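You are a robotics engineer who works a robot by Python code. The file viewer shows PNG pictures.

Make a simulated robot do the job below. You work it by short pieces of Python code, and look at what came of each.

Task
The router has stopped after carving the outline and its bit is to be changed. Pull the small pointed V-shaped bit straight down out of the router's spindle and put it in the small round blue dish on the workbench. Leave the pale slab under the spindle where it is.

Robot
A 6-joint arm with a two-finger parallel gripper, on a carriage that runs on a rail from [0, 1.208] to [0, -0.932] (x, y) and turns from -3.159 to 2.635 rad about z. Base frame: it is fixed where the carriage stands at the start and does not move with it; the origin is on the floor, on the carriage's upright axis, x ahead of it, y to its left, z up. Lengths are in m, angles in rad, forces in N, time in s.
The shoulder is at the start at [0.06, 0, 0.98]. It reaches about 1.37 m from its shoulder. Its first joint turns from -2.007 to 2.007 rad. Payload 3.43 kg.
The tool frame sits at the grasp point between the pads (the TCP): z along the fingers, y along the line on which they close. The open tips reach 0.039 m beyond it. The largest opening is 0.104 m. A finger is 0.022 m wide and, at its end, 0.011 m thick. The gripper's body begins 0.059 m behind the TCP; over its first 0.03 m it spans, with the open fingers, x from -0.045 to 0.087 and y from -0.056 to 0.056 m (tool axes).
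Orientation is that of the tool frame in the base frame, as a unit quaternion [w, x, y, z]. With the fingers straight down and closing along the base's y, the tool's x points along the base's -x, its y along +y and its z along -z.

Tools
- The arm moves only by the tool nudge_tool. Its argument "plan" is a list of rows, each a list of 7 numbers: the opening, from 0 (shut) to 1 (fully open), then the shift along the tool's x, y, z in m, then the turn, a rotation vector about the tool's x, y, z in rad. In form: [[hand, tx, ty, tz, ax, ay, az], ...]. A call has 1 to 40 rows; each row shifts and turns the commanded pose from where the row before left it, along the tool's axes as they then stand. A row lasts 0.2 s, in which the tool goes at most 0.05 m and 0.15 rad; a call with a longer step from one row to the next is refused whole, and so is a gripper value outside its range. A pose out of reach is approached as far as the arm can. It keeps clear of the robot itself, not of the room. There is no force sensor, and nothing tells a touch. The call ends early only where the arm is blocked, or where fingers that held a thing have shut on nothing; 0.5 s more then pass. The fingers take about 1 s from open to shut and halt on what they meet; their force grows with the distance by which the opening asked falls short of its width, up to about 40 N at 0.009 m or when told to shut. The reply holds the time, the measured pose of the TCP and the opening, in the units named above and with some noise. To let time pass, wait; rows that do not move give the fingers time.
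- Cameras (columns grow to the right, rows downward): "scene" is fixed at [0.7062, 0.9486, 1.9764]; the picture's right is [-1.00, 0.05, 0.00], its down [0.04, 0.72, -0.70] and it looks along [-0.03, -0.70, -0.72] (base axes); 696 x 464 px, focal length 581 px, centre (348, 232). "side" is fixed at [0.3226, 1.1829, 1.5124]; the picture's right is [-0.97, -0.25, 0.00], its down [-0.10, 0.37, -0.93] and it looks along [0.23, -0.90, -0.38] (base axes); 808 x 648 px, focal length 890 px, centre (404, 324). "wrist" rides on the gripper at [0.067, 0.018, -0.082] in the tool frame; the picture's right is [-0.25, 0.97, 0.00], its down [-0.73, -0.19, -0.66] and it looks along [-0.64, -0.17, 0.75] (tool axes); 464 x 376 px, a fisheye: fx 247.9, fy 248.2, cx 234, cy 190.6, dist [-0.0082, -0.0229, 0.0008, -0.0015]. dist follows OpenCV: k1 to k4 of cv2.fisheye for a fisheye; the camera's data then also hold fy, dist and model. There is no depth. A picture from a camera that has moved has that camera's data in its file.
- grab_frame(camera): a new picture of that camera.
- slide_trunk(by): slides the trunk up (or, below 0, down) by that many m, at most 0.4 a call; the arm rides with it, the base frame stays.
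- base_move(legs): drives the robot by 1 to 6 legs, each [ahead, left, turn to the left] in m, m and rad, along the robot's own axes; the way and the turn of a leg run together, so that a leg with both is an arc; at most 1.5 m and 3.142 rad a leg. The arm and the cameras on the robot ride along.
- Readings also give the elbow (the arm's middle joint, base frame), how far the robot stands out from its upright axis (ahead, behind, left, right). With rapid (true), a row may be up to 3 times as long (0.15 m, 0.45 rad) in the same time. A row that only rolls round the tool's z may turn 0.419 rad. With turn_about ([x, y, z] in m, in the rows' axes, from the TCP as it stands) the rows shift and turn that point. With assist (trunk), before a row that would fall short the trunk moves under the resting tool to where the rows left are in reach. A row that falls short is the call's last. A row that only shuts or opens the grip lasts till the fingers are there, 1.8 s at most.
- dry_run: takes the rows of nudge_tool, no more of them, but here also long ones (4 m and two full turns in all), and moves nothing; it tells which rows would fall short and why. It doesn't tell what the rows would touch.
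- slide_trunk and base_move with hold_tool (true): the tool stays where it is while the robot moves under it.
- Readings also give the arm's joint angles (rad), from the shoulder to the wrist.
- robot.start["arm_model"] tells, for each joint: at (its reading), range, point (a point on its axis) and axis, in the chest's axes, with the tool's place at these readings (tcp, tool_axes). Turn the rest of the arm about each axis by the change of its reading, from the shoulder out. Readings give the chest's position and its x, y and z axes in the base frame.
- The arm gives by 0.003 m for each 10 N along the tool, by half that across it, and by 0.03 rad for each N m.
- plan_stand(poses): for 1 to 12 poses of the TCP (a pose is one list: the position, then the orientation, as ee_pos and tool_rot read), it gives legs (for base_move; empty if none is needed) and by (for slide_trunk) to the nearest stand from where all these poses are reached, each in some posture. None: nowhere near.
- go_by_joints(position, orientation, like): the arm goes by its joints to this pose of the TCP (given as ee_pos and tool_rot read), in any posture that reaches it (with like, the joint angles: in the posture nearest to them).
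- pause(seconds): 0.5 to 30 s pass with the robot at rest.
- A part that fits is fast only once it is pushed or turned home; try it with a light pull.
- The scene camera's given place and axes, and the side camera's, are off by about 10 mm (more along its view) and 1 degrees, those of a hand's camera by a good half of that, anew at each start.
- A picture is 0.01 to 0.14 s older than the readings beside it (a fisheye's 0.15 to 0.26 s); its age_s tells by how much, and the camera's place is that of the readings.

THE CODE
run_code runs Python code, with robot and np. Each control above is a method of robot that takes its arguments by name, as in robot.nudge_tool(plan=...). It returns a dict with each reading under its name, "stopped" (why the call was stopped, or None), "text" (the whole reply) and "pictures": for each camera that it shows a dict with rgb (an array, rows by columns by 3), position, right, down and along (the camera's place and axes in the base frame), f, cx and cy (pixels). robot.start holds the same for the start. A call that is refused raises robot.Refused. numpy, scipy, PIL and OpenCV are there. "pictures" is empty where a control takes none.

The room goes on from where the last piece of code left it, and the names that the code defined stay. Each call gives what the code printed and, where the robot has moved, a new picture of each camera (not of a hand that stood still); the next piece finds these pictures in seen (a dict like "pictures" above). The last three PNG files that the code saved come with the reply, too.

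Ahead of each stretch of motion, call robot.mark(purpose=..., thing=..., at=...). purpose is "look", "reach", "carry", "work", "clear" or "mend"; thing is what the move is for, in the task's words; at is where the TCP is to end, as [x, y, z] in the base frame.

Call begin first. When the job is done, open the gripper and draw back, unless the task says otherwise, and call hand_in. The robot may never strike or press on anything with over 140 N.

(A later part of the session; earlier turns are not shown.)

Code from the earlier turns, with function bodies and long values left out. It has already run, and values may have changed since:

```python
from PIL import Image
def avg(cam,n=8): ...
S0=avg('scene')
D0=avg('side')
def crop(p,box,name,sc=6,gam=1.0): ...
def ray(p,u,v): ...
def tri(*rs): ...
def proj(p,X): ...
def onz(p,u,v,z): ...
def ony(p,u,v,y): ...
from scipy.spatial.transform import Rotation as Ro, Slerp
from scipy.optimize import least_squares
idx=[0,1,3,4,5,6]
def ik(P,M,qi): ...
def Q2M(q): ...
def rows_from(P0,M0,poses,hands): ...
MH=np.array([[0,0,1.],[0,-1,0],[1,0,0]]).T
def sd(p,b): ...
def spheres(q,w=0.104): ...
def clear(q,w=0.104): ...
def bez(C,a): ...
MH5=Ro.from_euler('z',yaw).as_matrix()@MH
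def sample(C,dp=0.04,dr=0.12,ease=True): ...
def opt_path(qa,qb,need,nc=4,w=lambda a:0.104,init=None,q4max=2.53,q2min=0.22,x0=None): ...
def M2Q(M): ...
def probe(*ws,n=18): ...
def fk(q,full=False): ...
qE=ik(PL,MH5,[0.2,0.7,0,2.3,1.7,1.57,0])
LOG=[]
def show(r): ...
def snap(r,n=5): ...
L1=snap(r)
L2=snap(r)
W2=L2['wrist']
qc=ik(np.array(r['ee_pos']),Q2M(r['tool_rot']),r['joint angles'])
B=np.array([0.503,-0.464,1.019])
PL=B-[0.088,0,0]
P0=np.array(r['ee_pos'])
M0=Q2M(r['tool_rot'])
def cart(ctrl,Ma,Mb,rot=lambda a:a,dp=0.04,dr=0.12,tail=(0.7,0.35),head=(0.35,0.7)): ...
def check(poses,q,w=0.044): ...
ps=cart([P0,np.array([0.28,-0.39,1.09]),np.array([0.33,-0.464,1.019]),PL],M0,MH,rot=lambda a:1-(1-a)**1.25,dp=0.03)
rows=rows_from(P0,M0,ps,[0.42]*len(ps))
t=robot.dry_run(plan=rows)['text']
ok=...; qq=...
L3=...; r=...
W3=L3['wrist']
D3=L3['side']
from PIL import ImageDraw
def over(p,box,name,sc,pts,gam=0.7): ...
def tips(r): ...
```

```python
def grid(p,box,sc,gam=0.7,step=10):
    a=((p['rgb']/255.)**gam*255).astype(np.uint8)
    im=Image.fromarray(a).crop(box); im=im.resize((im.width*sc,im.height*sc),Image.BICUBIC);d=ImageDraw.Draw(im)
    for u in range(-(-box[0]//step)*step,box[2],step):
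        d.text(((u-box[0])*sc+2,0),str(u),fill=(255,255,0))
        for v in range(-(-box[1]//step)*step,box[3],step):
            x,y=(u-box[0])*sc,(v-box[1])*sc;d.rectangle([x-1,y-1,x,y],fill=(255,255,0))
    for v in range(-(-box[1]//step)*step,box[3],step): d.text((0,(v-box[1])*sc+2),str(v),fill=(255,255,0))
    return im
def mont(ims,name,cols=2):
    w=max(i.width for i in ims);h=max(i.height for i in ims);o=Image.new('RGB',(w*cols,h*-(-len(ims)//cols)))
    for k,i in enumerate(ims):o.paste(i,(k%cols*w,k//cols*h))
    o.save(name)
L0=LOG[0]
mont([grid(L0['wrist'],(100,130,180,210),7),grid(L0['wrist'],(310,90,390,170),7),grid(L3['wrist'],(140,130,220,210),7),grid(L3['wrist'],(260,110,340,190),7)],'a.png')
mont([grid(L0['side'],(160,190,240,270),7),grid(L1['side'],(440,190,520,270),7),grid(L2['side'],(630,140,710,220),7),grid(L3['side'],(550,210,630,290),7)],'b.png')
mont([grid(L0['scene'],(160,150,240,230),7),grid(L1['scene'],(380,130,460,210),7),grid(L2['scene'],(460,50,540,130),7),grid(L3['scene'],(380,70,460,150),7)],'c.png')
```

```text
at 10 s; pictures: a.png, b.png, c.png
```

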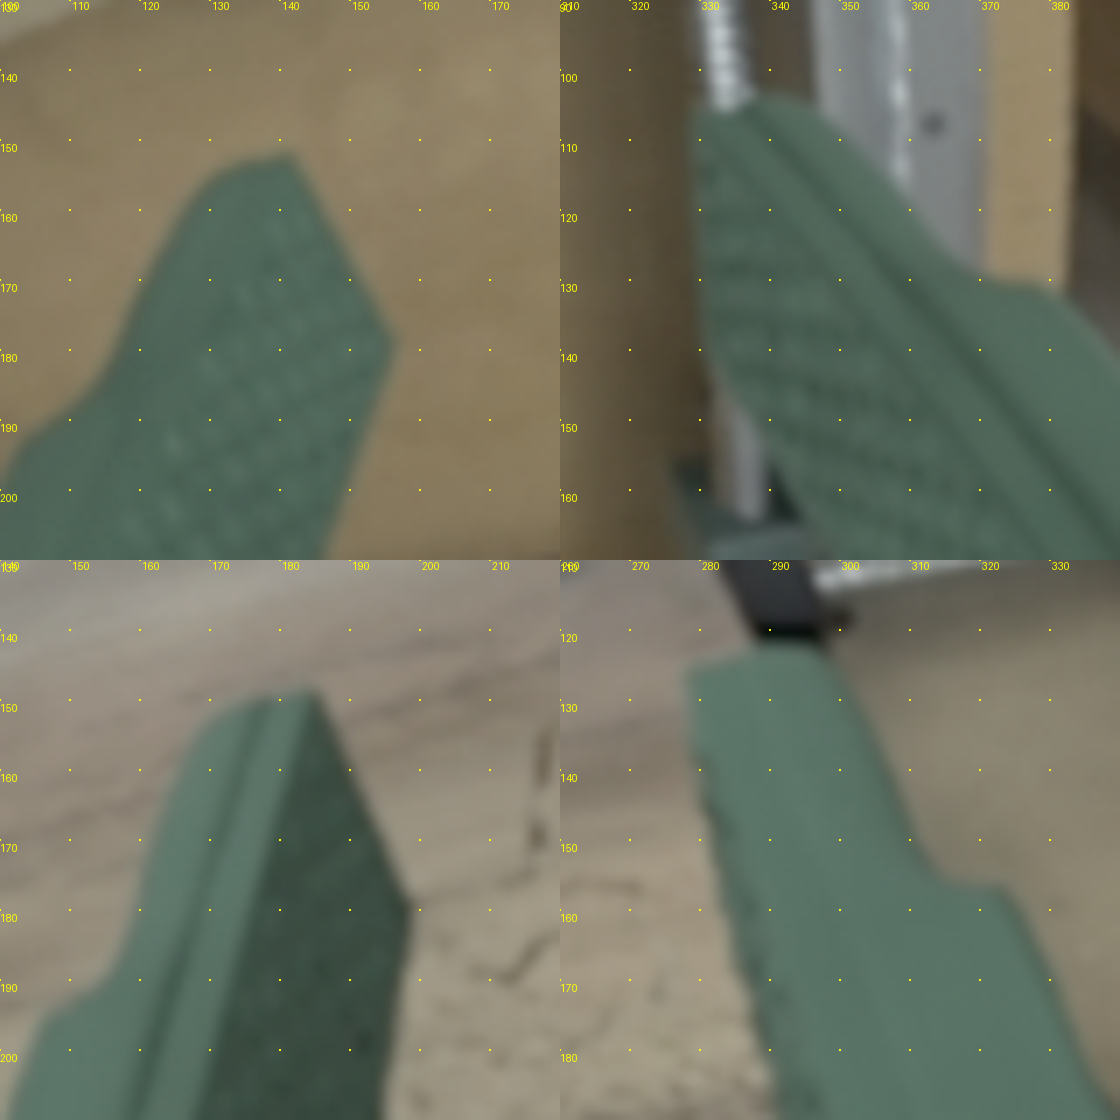

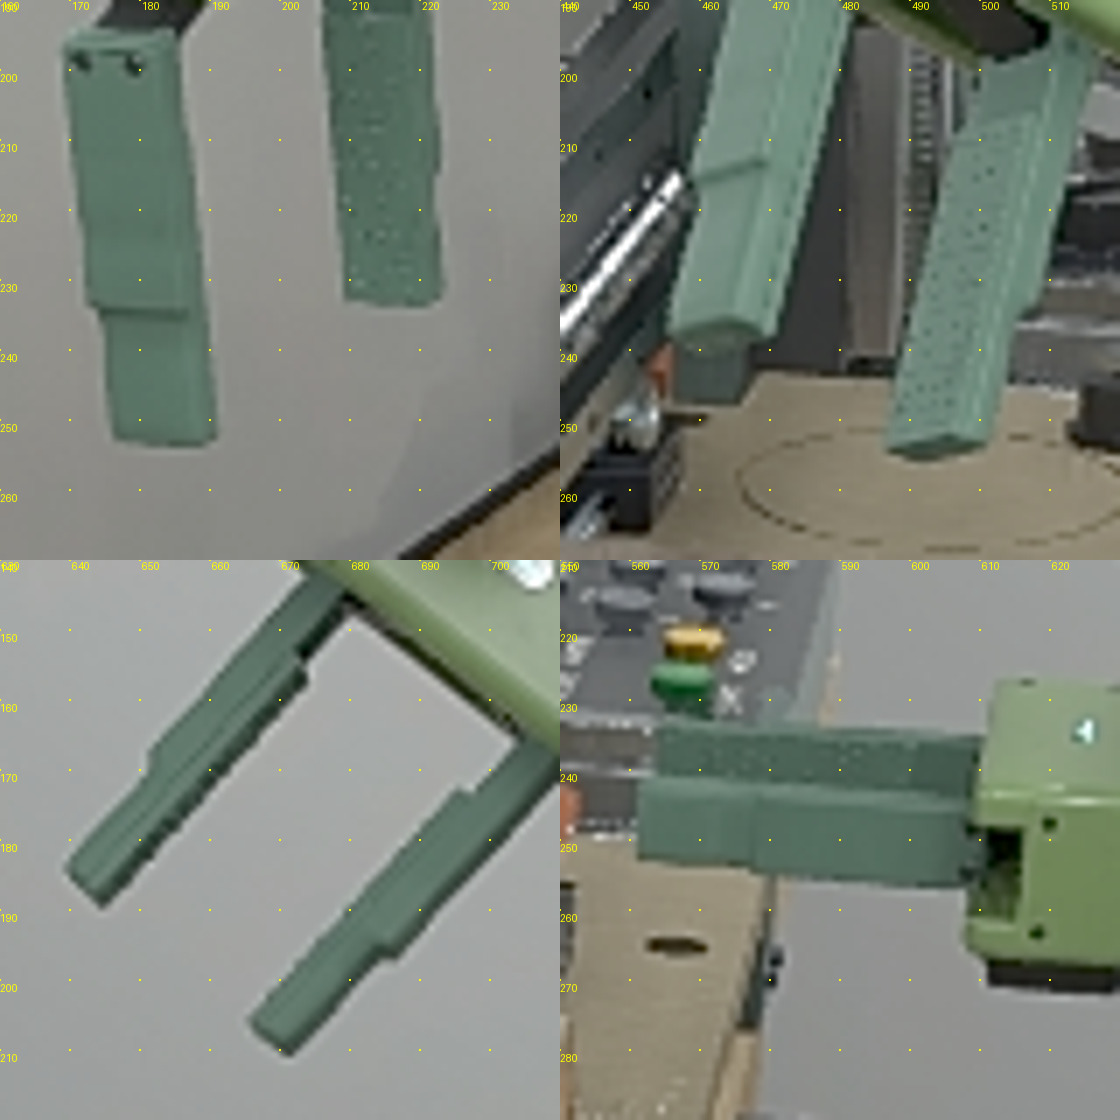

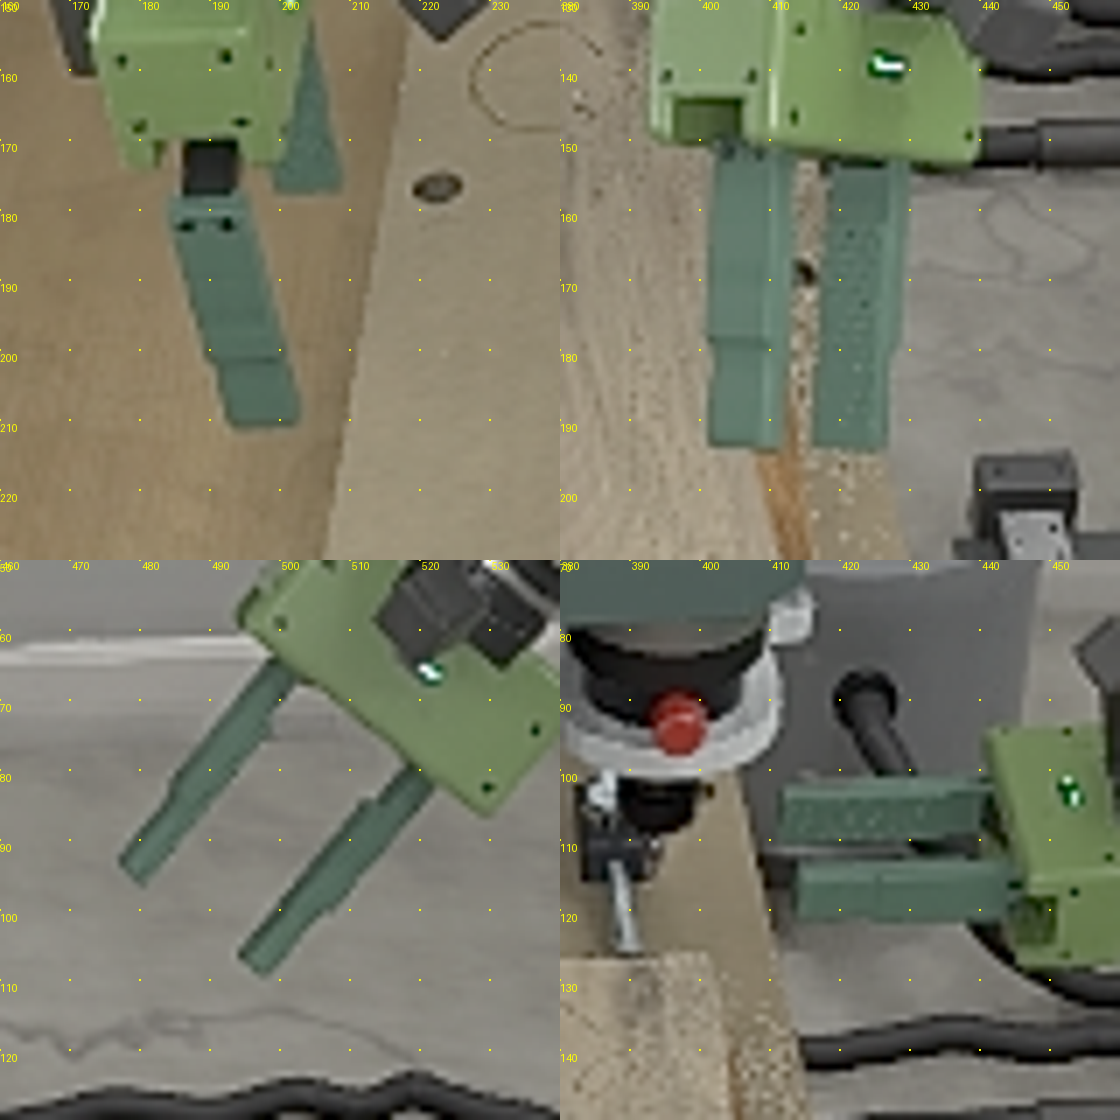

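```python
mont([grid(L1['wrist'],(280,40,380,120),6),grid(L1['wrist'],(70,160,170,240),6),grid(L3['side'],(470,350,570,430),6),grid(L3['scene'],(370,190,470,270),6),grid(L3['side'],(115,465,215,545),6),grid(L3['scene'],(220,365,320,445),6)],'a.png')
# finger obs: (log,cam,side,x,thick,u,v)
FO=[(0,'wrist',-1,.011,0,141.8,151.8),(0,'wrist',-1,-.011,0,156.5,179),(0,'wrist',1,.011,0,329,105.8),(0,'wrist',1,-.011,0,331,140),
(3,'wrist',-1,.011,0,185,148.4),(3,'wrist',-1,-.011,0,199,179),(3,'wrist',1,.011,0,277.8,125.5),
(0,'side',1,0,.011,181.8,253.4),(0,'side',-1,0,0,215,233.4),(1,'side',1,0,.0055,463,238),(1,'side',-1,0,.0055,493.5,253.6),
(2,'side',1,0,.0055,642.2,187),(2,'side',-1,0,.0055,668.5,208.3),(3,'side',-1,0,.0055,561.2,246.7),(3,'side',1,.011,.0055,563.8,233.6),
(0,'scene',1,0,.011,197.8,211),(0,'scene',-1,0,0,204.5,177.4),(1,'scene',1,0,.0055,406.3,193.5),(1,'scene',-1,0,.0055,421.4,194),
(2,'scene',1,0,.0055,478.7,94.7),(2,'scene',-1,0,.0055,495.8,108),(3,'scene',1,0,.0055,411.3,106.5),(3,'scene',-1,0,.0055,413.7,117.3)]
SO={'tip':[(3,'wrist',233,123.8),(2,'wrist',353.3,158.9),(3,'side',532.5,246.5)],
'headtop':[(3,'wrist',226,98.5),(3,'side',532.7,235.8),(2,'wrist',360.5,158.8)],
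'red':[(2,'wrist',398,128),(3,'side',531.8,197.7),(3,'scene',397.1,93.5)],
'dish':[(1,'wrist',359.5,83.5),(3,'side',162,492),(3,'scene',268.5,402)],
'hole':[(1,'wrist',94,200),(3,'side',530,389.5),(3,'scene',428.5,241)]}
def corr(p,d):
    p=dict(p);R=np.array([p['right'],p['down'],p['along']]).T
    p['position']=np.array(p['position'])+R@d[:3];R=R@Ro.from_rotvec(d[3:]).as_matrix()
    p['right'],p['down'],p['along']=R.T;return p
CI={'wrist':0,'side':1,'scene':2}
def ba(verbose=True):
    ws=sorted({round(LOG[o[0]]['r']['gripper_width'],2) for o in FO});names=list(SO)
    def f(x,pr=False):
        res=[];tz=dict(zip(ws,x[18:18+len(ws)]));X=x[18+len(ws):].reshape(-1,3)
        cam=lambda i,c:corr(LOG[i][c],x[6*CI[c]:6*CI[c]+6])
        for i,c,sy,xx,t,u,v in FO:
            rr=LOG[i]['r'];w=rr['gripper_width']
            e=proj(cam(i,c),np.array(rr['ee_pos'])+Q2M(rr['tool_rot'])@[xx,sy*(w/2+t),tz[round(w,2)]])-[u,v];res+=list(e/0.7)
            if pr:print(i,c,sy,e.round(1),end=' | ')
        for n,Xn in zip(names,X):
            for i,c,u,v in SO[n]:
                e=proj(cam(i,c),Xn)-[u,v];res+=list(e/0.7)
                if pr:print(n,i,c,e.round(1),end=' | ')
        res+=list(x[:18]/np.r_[[.004,.004,.005],[.008]*3,[.007,.007,.012],[.013]*3,[.007,.007,.012],[.013]*3]);res.append((tz[0.1]-0.039)/0.0007)
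        return np.array(res)
    x0=np.r_[np.zeros(18),[0.03]*len(ws),np.ravel([tri(*[ray(LOG[i][c],u,v) for i,c,u,v in SO[n]])[0] for n in names])]
    o=least_squares(f,x0,x_scale=0.01);x=o.x;f(x,verbose);sdv=np.sqrt(np.diag(np.linalg.inv(o.jac.T@o.jac)))
    print('\n',x[:18].reshape(3,6),dict(zip(ws,x[18:18+len(ws)])))
    X=dict(zip(names,x[18+len(ws):].reshape(-1,3)))
    for n,e in zip(names,sdv[18+len(ws):].reshape(-1,3)):print(n,X[n],e)
    return x[:18].reshape(3,6),X
CAL,PX=ba()
cam=lambda i,c:corr(LOG[i][c],CAL[CI[c]])
```

```text
0 wrist -1 [ 2.5 -1.9] | 0 wrist -1 [3.4 0.4] | 0 wrist 1 [2.4 0.4] | 0 wrist 1 [2.  1.5] | 3 wrist -1 [-2.8 -1.5] | 3 wrist -1 [-1.6  2.1] | 3 wrist 1 [-3.6 -0.7] | 0 side 1 [-0.   0.1] | 0 side -1 [-0.1 -0.2] | 1 side 1 [-0.1 -0.3] | 1 side -1 [-0.2  0.2] | 2 side 1 [0.1 0.3] | 2 side -1 [-0.4  0.4] | 3 side -1 [0.3 0. ] | 3 side 1 [ 0.8 -0.6] | 0 scene 1 [0.1 0.5] | 0 scene -1 [-0.4  0.2] | 1 scene 1 [0.4 0.2] | 1 scene -1 [-0.  -0.2] | 2 scene 1 [-0.1  0.1] | 2 scene -1 [-0.4 -0. ] | 3 scene 1 [-0.1 -0.4] | 3 scene -1 [ 0.1 -0.3] | tip 3 wrist [ 0.1 -0.7] | tip 2 wrist [-2.3  0.3] | tip 3 side [-0.7 -0.5] | headtop 3 wrist [-0.2 -0.2] | headtop 3 side [-0.5  0.5] | headtop 2 wrist [-0.1  0.8] | red 2 wrist [ 0.2 -0. ] | red 3 side [0.1 0.1] | red 3 scene [-0.   0.1] | dish 1 wrist [-1. -1.] | dish 3 side [-0.2  0. ] | dish 3 scene [-0.7 -0.8] | hole 1 wrist [1.5 0.7] | hole 3 side [ 1.  -0.3] | hole 3 scene [1.2 0.8] | 
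 [[-0.0045 -0.0031  0.0063 -0.0031  0.017   0.0111]
 [-0.0008  0.0006 -0.0111  0.0033 -0.0001 -0.0026]
 [-0.0044 -0.0015 -0.0056  0.0022  0.0062  0.0058]] {0.04: np.float64(0.0267370731263987), 0.1: np.float64(0.039558794034643)}
tip [ 0.4998 -0.4633  1.0096] [0.0013 0.0005 0.0007]
headtop [ 0.5002 -0.4634  1.029 ] [0.0013 0.0005 0.0006]
red [ 0.4989 -0.4087  1.1178] [0.0012 0.0013 0.0011]
dish [0.8368 0.3764 0.9218] [0.0013 0.0016 0.0017]
hole [ 0.4438 -0.0529  0.9054] [0.0009 0.0016 0.0016]
at 10 s; pictures: a.png
```

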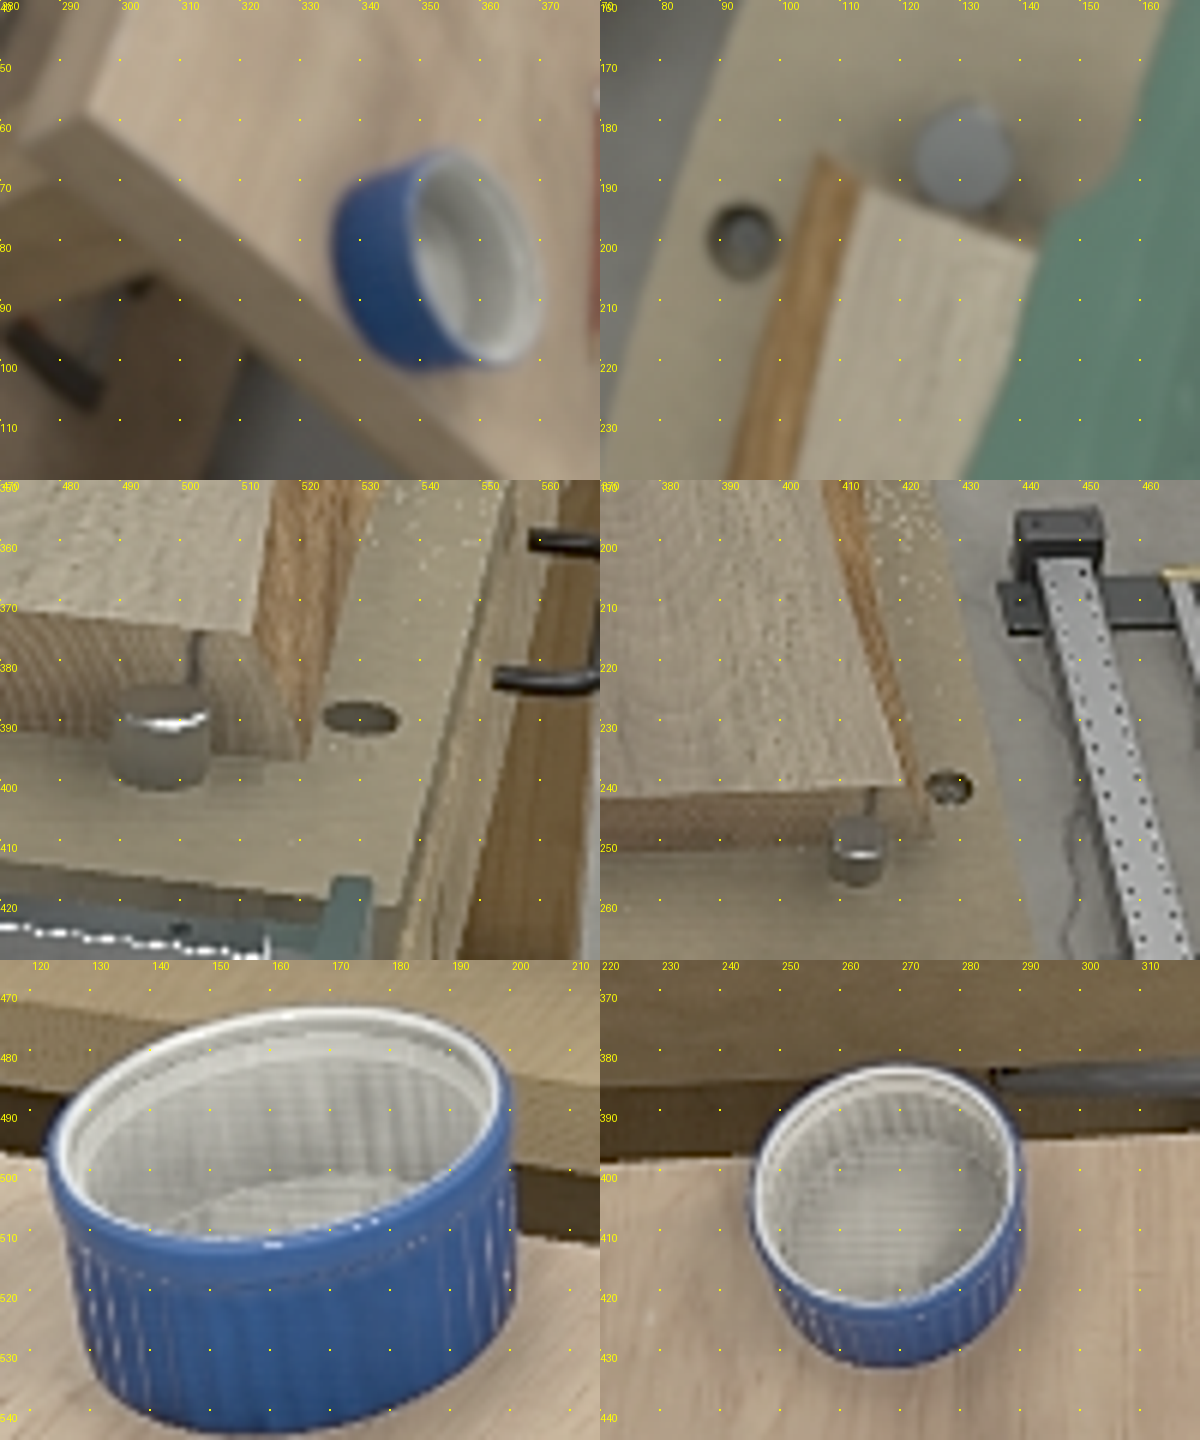

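```python
SO.update({'dish':[(1,'wrist',359.3,82.8),(3,'side',161.3,492.3),(3,'scene',267.8,402.8)],
'hole':[(1,'wrist',93.8,200.3),(3,'side',530,389.7),(3,'scene',428.2,241.3)],
'dog':[(1,'wrist',130.7,186),(3,'side',497,387.5),(3,'scene',413,249.5)],
'slabc':[(1,'wrist',113.5,190.5),(3,'side',512.2,375.7),(3,'scene',420.3,241)],
'benchc':[(1,'wrist',294.5,58.5),(3,'side',298.5,527),(3,'scene',346,393.5)]})
def ba(verbose=True):
    ws=sorted({round(LOG[o[0]]['r']['gripper_width'],2) for o in FO});names=list(SO);nw=len(ws);k=18+2*nw
    def f(x,pr=False):
        res=[];tz=dict(zip(ws,x[18:18+nw]));ty=dict(zip(ws,x[18+nw:k]));X=x[k:].reshape(-1,3)
        cam=lambda i,c:corr(LOG[i][c],x[6*CI[c]:6*CI[c]+6])
        for i,c,sy,xx,t,u,v in FO:
            rr=LOG[i]['r'];w=rr['gripper_width']
            e=proj(cam(i,c),np.array(rr['ee_pos'])+Q2M(rr['tool_rot'])@[xx,sy*(w/2+t)+ty[round(w,2)],tz[round(w,2)]])-[u,v];res+=list(e/0.7)
            if pr:print(i,c,sy,e.round(1),end=' | ')
        for n,Xn in zip(names,X):
            for i,c,u,v in SO[n]:
                e=proj(cam(i,c),Xn)-[u,v];res+=list(e/0.7)
                if pr:print(n,i,c,e.round(1),end=' | ')
        res+=list(x[:18]/np.r_[[.004,.004,.005],[.008]*3,[.007,.007,.012],[.013]*3,[.007,.007,.012],[.013]*3]);res.append((tz[0.1]-0.039)/0.0007)
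        res+=list(x[18+nw:k]/0.003);res.append(ty[0.1]/0.0005)
        return np.array(res)
    x0=np.r_[np.zeros(18),[0.03]*nw,[0]*nw,np.ravel([tri(*[ray(LOG[i][c],u,v) for i,c,u,v in SO[n]])[0] for n in names])]
    o=least_squares(f,x0,x_scale=0.01);x=o.x;f(x,verbose);sdv=np.sqrt(np.diag(np.linalg.inv(o.jac.T@o.jac)))
    print('\n',x[:18].reshape(3,6),ws,x[18:k])
    X=dict(zip(names,x[k:].reshape(-1,3)))
    for n,e in zip(names,sdv[k:].reshape(-1,3)):print(n,X[n],e)
    return x[:18].reshape(3,6),X
CAL,PX=ba()
print('tab',tri(ray(cam(2,'wrist'),388,219),ray(cam(3,'side'),573.5,196),ray(cam(3,'scene'),416,78)))
print('nut bottom',ony(cam(3,'side'),533.5,231,PX['tip'][1]+0.014))
print('ring',ony(cam(3,'side'),561,202,PX['tip'][1]))
```

```text
0 wrist -1 [-0.3 -2.2] | 0 wrist -1 [ 0.7 -0.1] | 0 wrist 1 [0.4 0.6] | 0 wrist 1 [-0.   1.9] | 3 wrist -1 [-1.1 -1.7] | 3 wrist -1 [0.1 2.3] | 3 wrist 1 [-0.2 -0.6] | 0 side 1 [ 0.1 -0.4] | 0 side -1 [ 0.  -0.8] | 1 side 1 [-0.5 -0.5] | 1 side -1 [-0.6  0. ] | 2 side 1 [-0.4  0.1] | 2 side -1 [-1.   0.3] | 3 side -1 [0.5 0.1] | 3 side 1 [ 1.  -0.5] | 0 scene 1 [-0.3  0.4] | 0 scene -1 [-0.9 -0.1] | 1 scene 1 [0.1 0.5] | 1 scene -1 [-0.4  0.1] | 2 scene 1 [-0.4  0. ] | 2 scene -1 [-0.7 -0. ] | 3 scene 1 [-0.1 -0.5] | 3 scene -1 [ 0.1 -0.4] | tip 3 wrist [ 0.  -0.8] | tip 2 wrist [-2.4  0.4] | tip 3 side [-0.6 -0.2] | headtop 3 wrist [-0.2 -0.3] | headtop 3 side [-0.5  0.9] | headtop 2 wrist [-0.3  0.8] | red 2 wrist [0.5 0. ] | red 3 side [0.2 0.4] | red 3 scene [0.  0.5] | dish 1 wrist [-0.1 -0.9] | dish 3 side [0.2 0.3] | dish 3 scene [-0.9 -0.8] | hole 1 wrist [0.9 0.4] | hole 3 side [ 0.6 -0.2] | hole 3 scene [0.8 0.6] | dog 1 wrist [1.3 0.6] | dog 3 side [0.8 0.1] | dog 3 scene [1.1 0.3] | slabc 1 wrist [1.6 0.8] | slabc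 3 side [0.8 0. ] | slabc 3 scene [1.9 0.4] | benchc 1 wrist [-0.5 -0.6] | benchc 3 side [-0.5  0.3] | benchc 3 scene [-0. -1.] | 
 [[-0.0033 -0.0042  0.0069 -0.011   0.0157  0.0058]
 [-0.0052 -0.0038 -0.011   0.0005  0.0031 -0.006 ]
 [-0.0094 -0.0038 -0.0031  0.0014  0.0103  0.0027]] [0.04, 0.1] [ 0.0259  0.0398  0.0022 -0.0007]
tip [ 0.4991 -0.464   1.0094] [0.0013 0.0006 0.0007]
headtop [ 0.4996 -0.464   1.0286] [0.0013 0.0006 0.0006]
red [ 0.4987 -0.4087  1.1179] [0.0012 0.0013 0.0011]
dish [0.8375 0.3762 0.9211] [0.0013 0.0016 0.0017]
hole [ 0.4442 -0.0556  0.9048] [0.0009 0.0016 0.0017]
dog [ 0.4897 -0.0152  0.9215] [0.0008 0.0014 0.0015]
slabc [ 0.4692 -0.027   0.9384] [0.0008 0.0014 0.0015]
benchc [0.6782 0.3384 0.8748] [0.0011 0.0016 0.0016]
tab (array([ 0.4318, -0.5068,  1.1045]), [np.float64(0.0012), np.float64(0.0022), np.float64(0.0014)])
nut bottom [ 0.4963 -0.45    1.044 ]
ring [ 0.4499 -0.464   1.1003]
at 10 s; pictures: none, as the robot has not moved
```

```python
def line(r,P1,fr,h0,h1=None,M1=None):
    P0=np.array(r['ee_pos']);M0=Q2M(r['tool_rot']);h1=h0 if h1 is None else h1
    sl=Slerp([0,1],Ro.from_matrix([M0,M0 if M1 is None else M1]))
    return rows_from(P0,M0,[(P0+(np.array(P1)-P0)*a,sl(a).as_matrix()) for a in fr],[h0+(h1-h0)*a for a in fr])
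G=[0.489,-0.4625,1.026]
robot.mark(purpose='reach',thing='V-shaped bit',at=G)
r=robot.nudge_tool(plan=line(r,G,[0.15,0.4,0.65,0.84,0.95,1],0.42,0.23));show(r);L4=snap(r,8)
mont([grid(L4['wrist'],(170,70,310,230),7,0.6)],'a.png',1)
mont([grid(L4['side'],(505,180,625,275),9,0.6)],'b.png',1)
for n in('tip','headtop'):print(proj(cam(4,'wrist'),PX[n]))
```

```text
{'stopped': None, 'clock': 11.8, 'ee_pos': [0.4893, -0.461, 1.0242], 'tool_rot': [-0.001, 0.707, 0.001, 0.707], 'gripper_width': 0.0236, 'joint angles': [0.08, 0.712, 0.0, 2.278, 1.984, 1.508, 0.14], 'elbow': [0.2292, -0.3598, 1.4719], "joints allow a turn about the tool's z of": [2.793, -3.142], 'trunk travel left (down, up)': [-0.595, 0.395], 'robot x, y, heading': [0.0006, 0.1379, -1.072], 'stands out': [1.206, 1.205, 0.742, 0.743], 'chest position': [0.0007, 0.1396, 0.9804], 'chest axes': [[0.4801, -0.8772, -0.0002], [0.8772, 0.4801, 0.0], [0.0001, -0.0001, 1.0]]}
[245.8159 197.3082]
[235.692  164.2937]
at 12 s; pictures: scene, wrist, side, a.png, b.png
```

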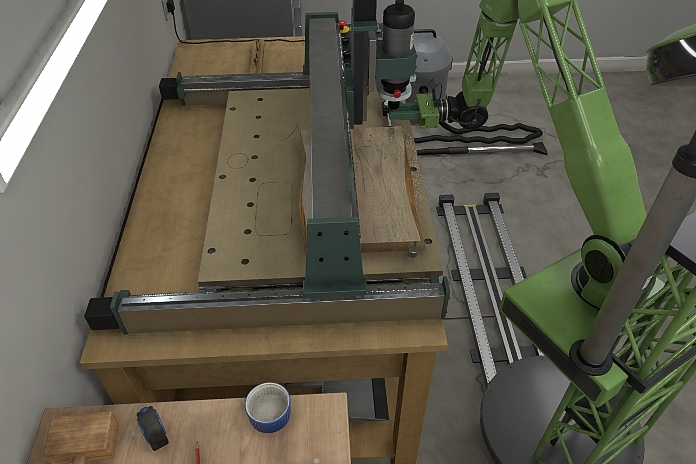

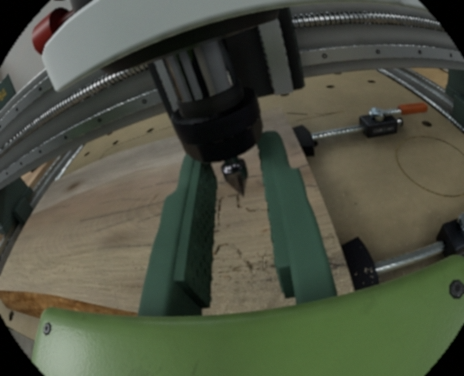

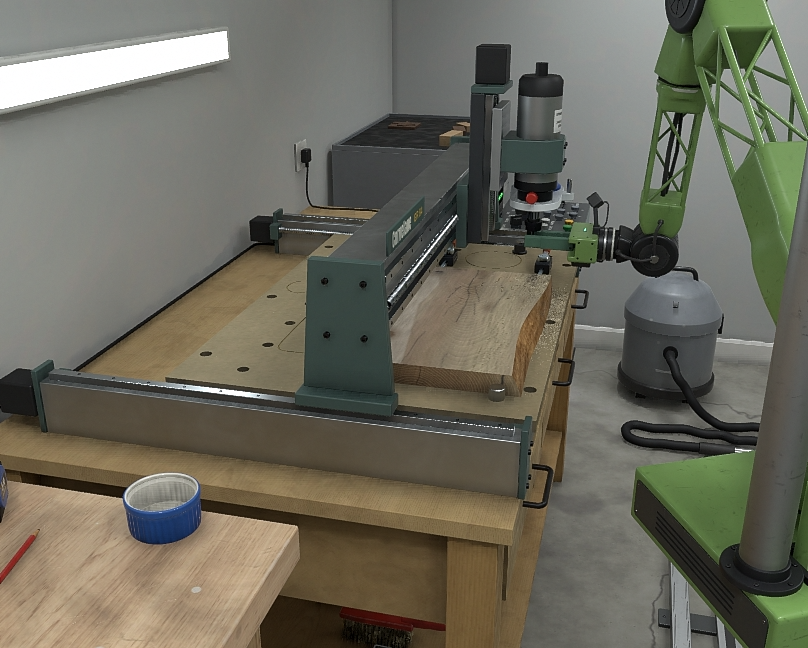

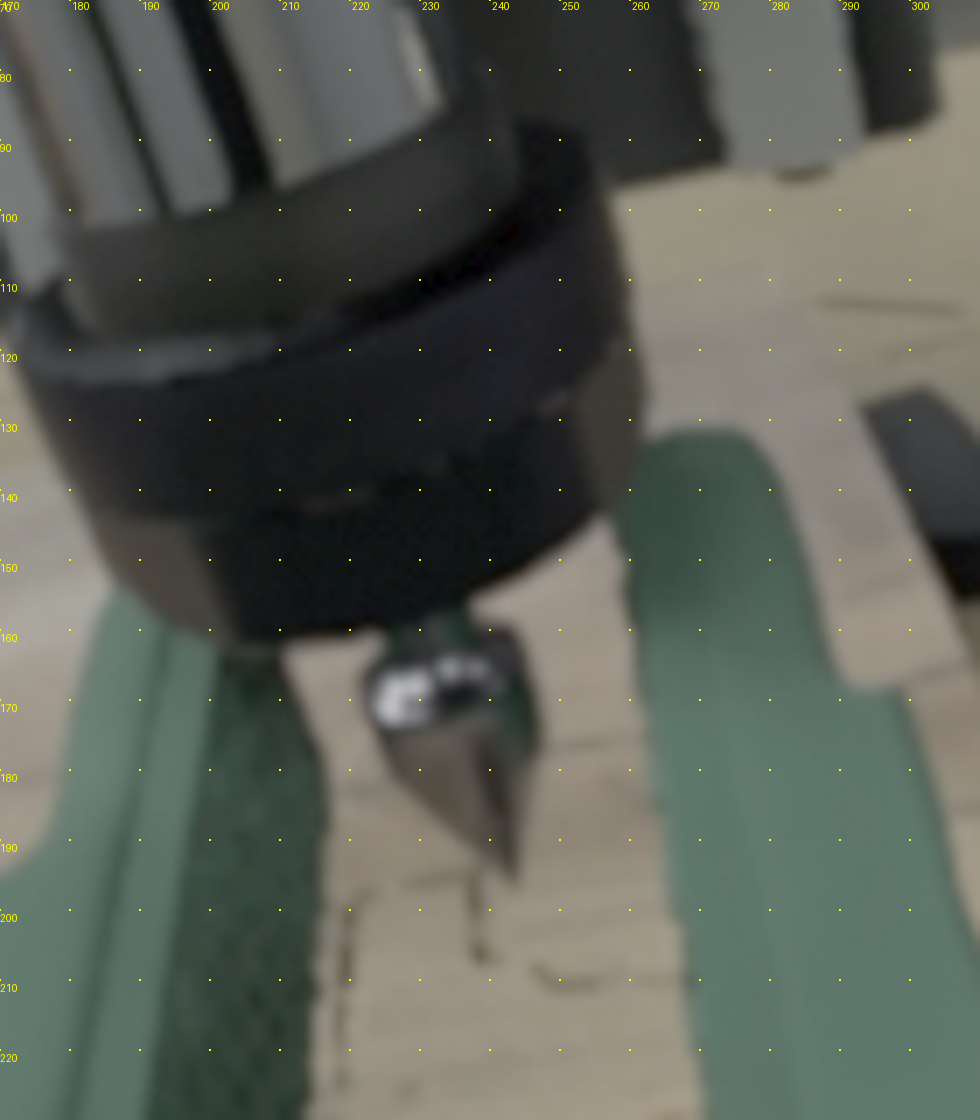

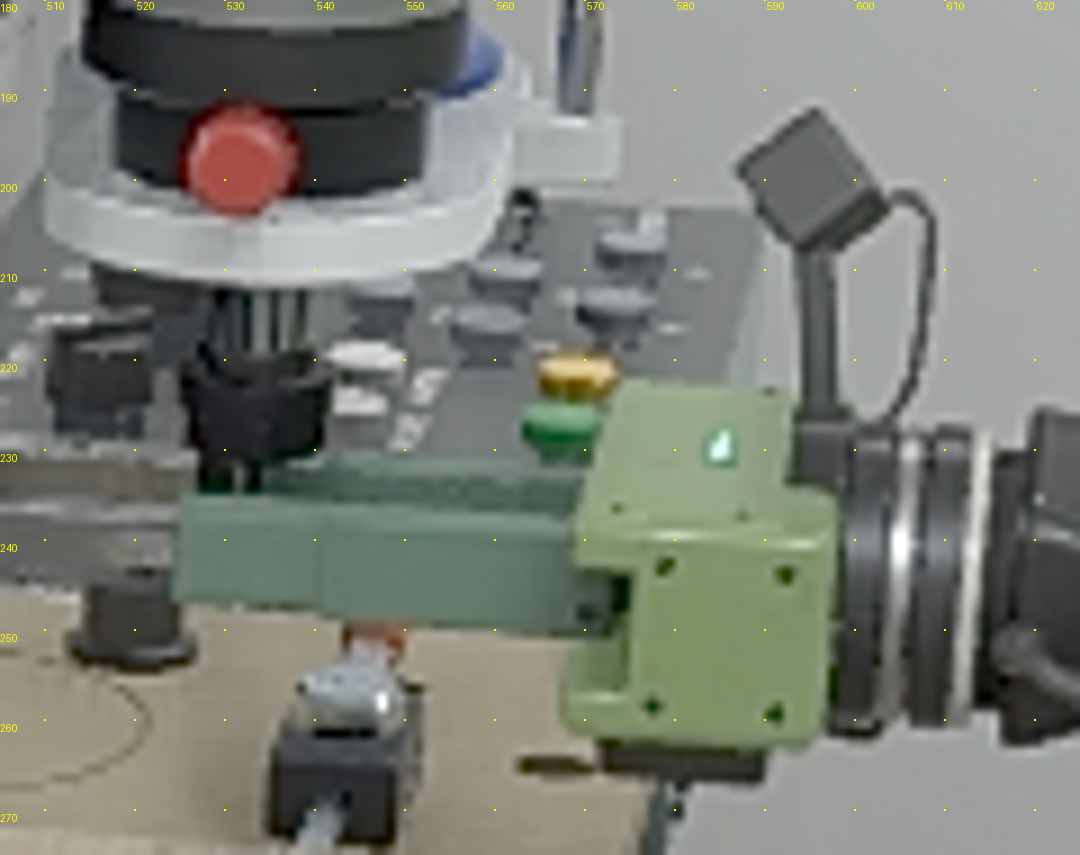

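```python
def tool_on_x(i,u,v,x):
    rr=LOG[i]['r'];P=np.array(rr['ee_pos']);M=Q2M(rr['tool_rot']);o,d=ray(cam(i,'wrist'),u,v);o=M.T@(o-P);d=M.T@d
    return o+d*(x-o[0])/d[0]
print('L bottom tip',tool_on_x(4,217,184,-.010));print('L top edge',tool_on_x(4,198.5,180,.010),tool_on_x(4,201,164,.010))
print('R top edge',tool_on_x(4,264,180,.010),tool_on_x(4,259,150,.010))
print('head',tool_on_x(4,233,164.5,1.0286-r['ee_pos'][2]),'tip',tool_on_x(4,244,197,1.0094-r['ee_pos'][2]))
print(tri(ray(cam(4,'wrist'),244,197),ray(cam(3,'wrist'),233,123.8)),tri(ray(cam(4,'wrist'),233,164.5),ray(cam(3,'wrist'),226,98.5)))
print(ony(cam(4,'side'),524.6,241,-0.461+0.018))
```

```text
L bottom tip [-0.01   -0.0099  0.0179]
L top edge [ 0.01   -0.0104 -0.0023] [ 0.01   -0.0103  0.008 ]
R top edge [ 0.01    0.0138 -0.01  ] [0.01   0.0139 0.0088]
head [0.0044 0.0018 0.0107] tip [-0.0148  0.0022  0.0102]
(array([ 0.5013, -0.4632,  1.0077]), [np.float64(0.0004), np.float64(0.0004)]) (array([ 0.5004, -0.4633,  1.0282]), [np.float64(0.0006), np.float64(0.0006)])
[ 0.5112 -0.443   1.0251]
at 12 s; pictures: none, as the robot has not moved
```

```python
r=robot.nudge_tool(plan=[[0.2,0.0005,0,0.003,0,0,0],[0,0,0,0,0,0,0]]);show(r);L5=snap(r,4)
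mont([grid(L5['wrist'],(170,70,310,230),6,0.6)],'a.png',1)
```

```text
{'stopped': None, 'clock': 12.7, 'ee_pos': [0.4918, -0.4626, 1.0245], 'tool_rot': [-0.001, 0.708, 0.0, 0.706], 'gripper_width': 0.0112, 'joint angles': [0.075, 0.71, 0.0, 2.274, 1.988, 1.506, 0.143], 'elbow': [0.2305, -0.3579, 1.4729], "joints allow a turn about the tool's z of": [2.793, -3.142], 'trunk travel left (down, up)': [-0.595, 0.395], 'robot x, y, heading': [0.0006, 0.1379, -1.072], 'stands out': [1.206, 1.205, 0.742, 0.743], 'chest position': [0.0006, 0.1398, 0.9804], 'chest axes': [[0.4801, -0.8772, 0.0001], [0.8772, 0.4801, 0.0], [0.0, 0.0001, 1.0]]}
at 13 s; pictures: scene, wrist, side, a.png
```

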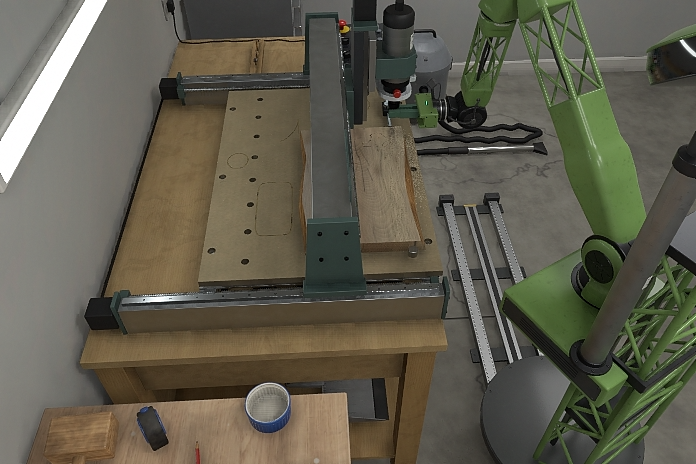

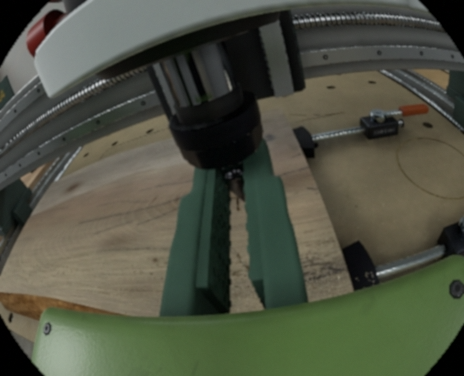

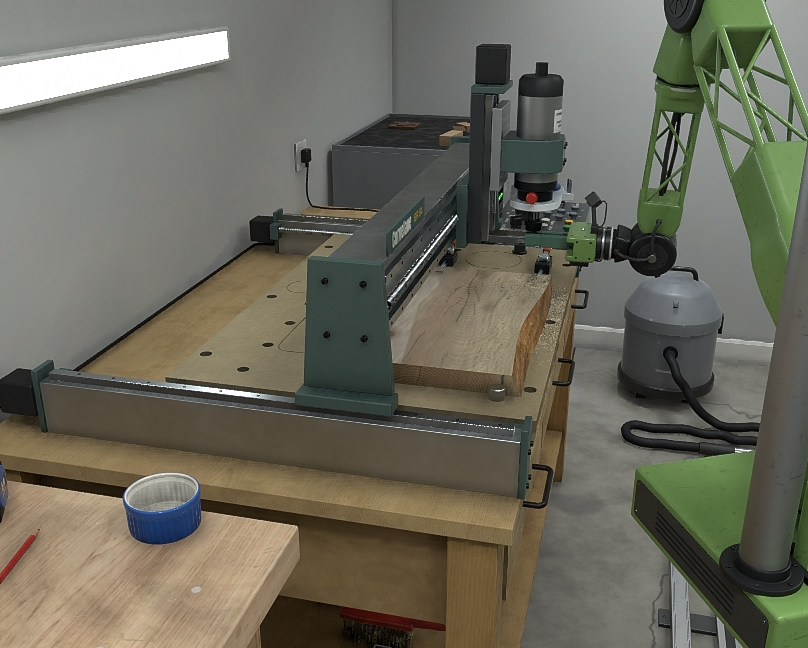

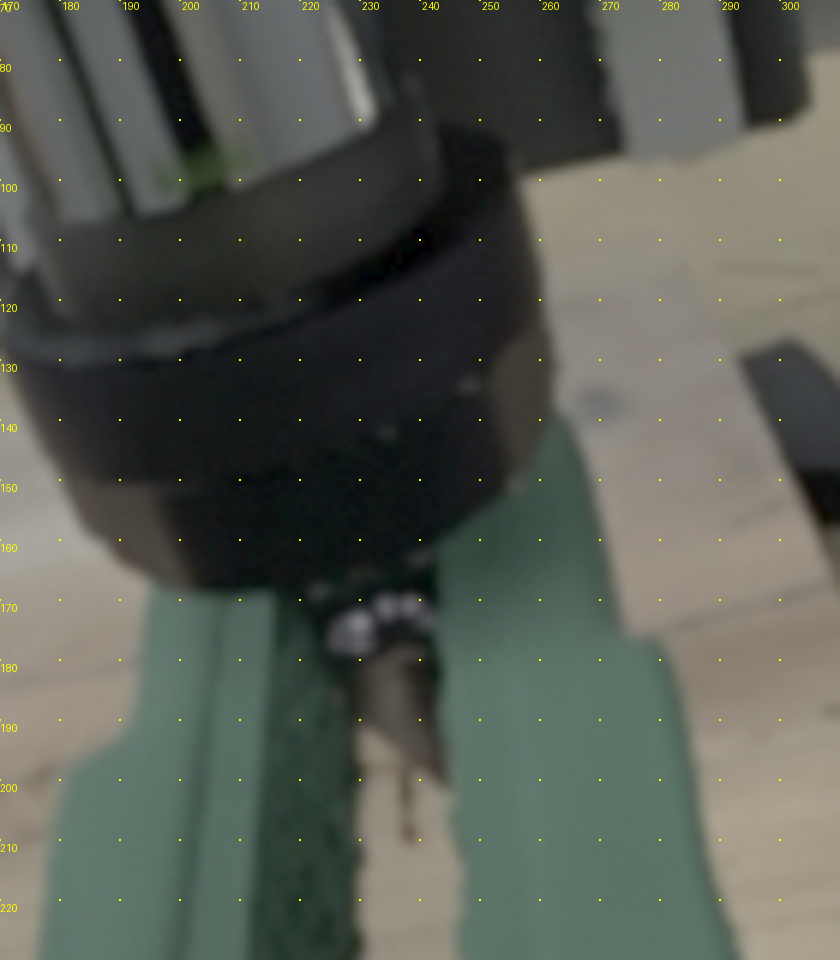

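```python
G=np.array(r['ee_pos'])-[0,0,0.04]
robot.mark(purpose='work',thing='V-shaped bit',at=[float(x) for x in G])
st=[.002,.003,.004,.004,.004,.004,.004,.005,.005,.005]
r=robot.nudge_tool(plan=[[0,-d,0,0,0,0,0] for d in st]);show(r);L6=snap(r,8)
mont([grid(L6['wrist'],(150,30,310,230),5,0.6)],'a.png',1)
mont([grid(L6['side'],(500,200,600,295),10,0.6)],'b.png',1)
```

```text
{'stopped': None, 'clock': 15.2, 'ee_pos': [0.4921, -0.4636, 0.9854], 'tool_rot': [-0.002, 0.708, 0.002, 0.707], 'gripper_width': 0.0112, 'joint angles': [0.077, 0.777, 0.0, 2.278, 1.99, 1.534, 0.08], 'elbow': [0.2407, -0.3841, 1.4358], "joints allow a turn about the tool's z of": [2.793, -2.967], 'trunk travel left (down, up)': [-0.595, 0.395], 'robot x, y, heading': [0.0006, 0.1379, -1.072], 'stands out': [1.206, 1.205, 0.742, 0.742], 'chest position': [0.0006, 0.1397, 0.9804], 'chest axes': [[0.4801, -0.8772, 0.0], [0.8772, 0.4801, 0.0], [0.0, 0.0, 1.0]]}
at 15 s; pictures: scene, wrist, side, a.png, b.png
```

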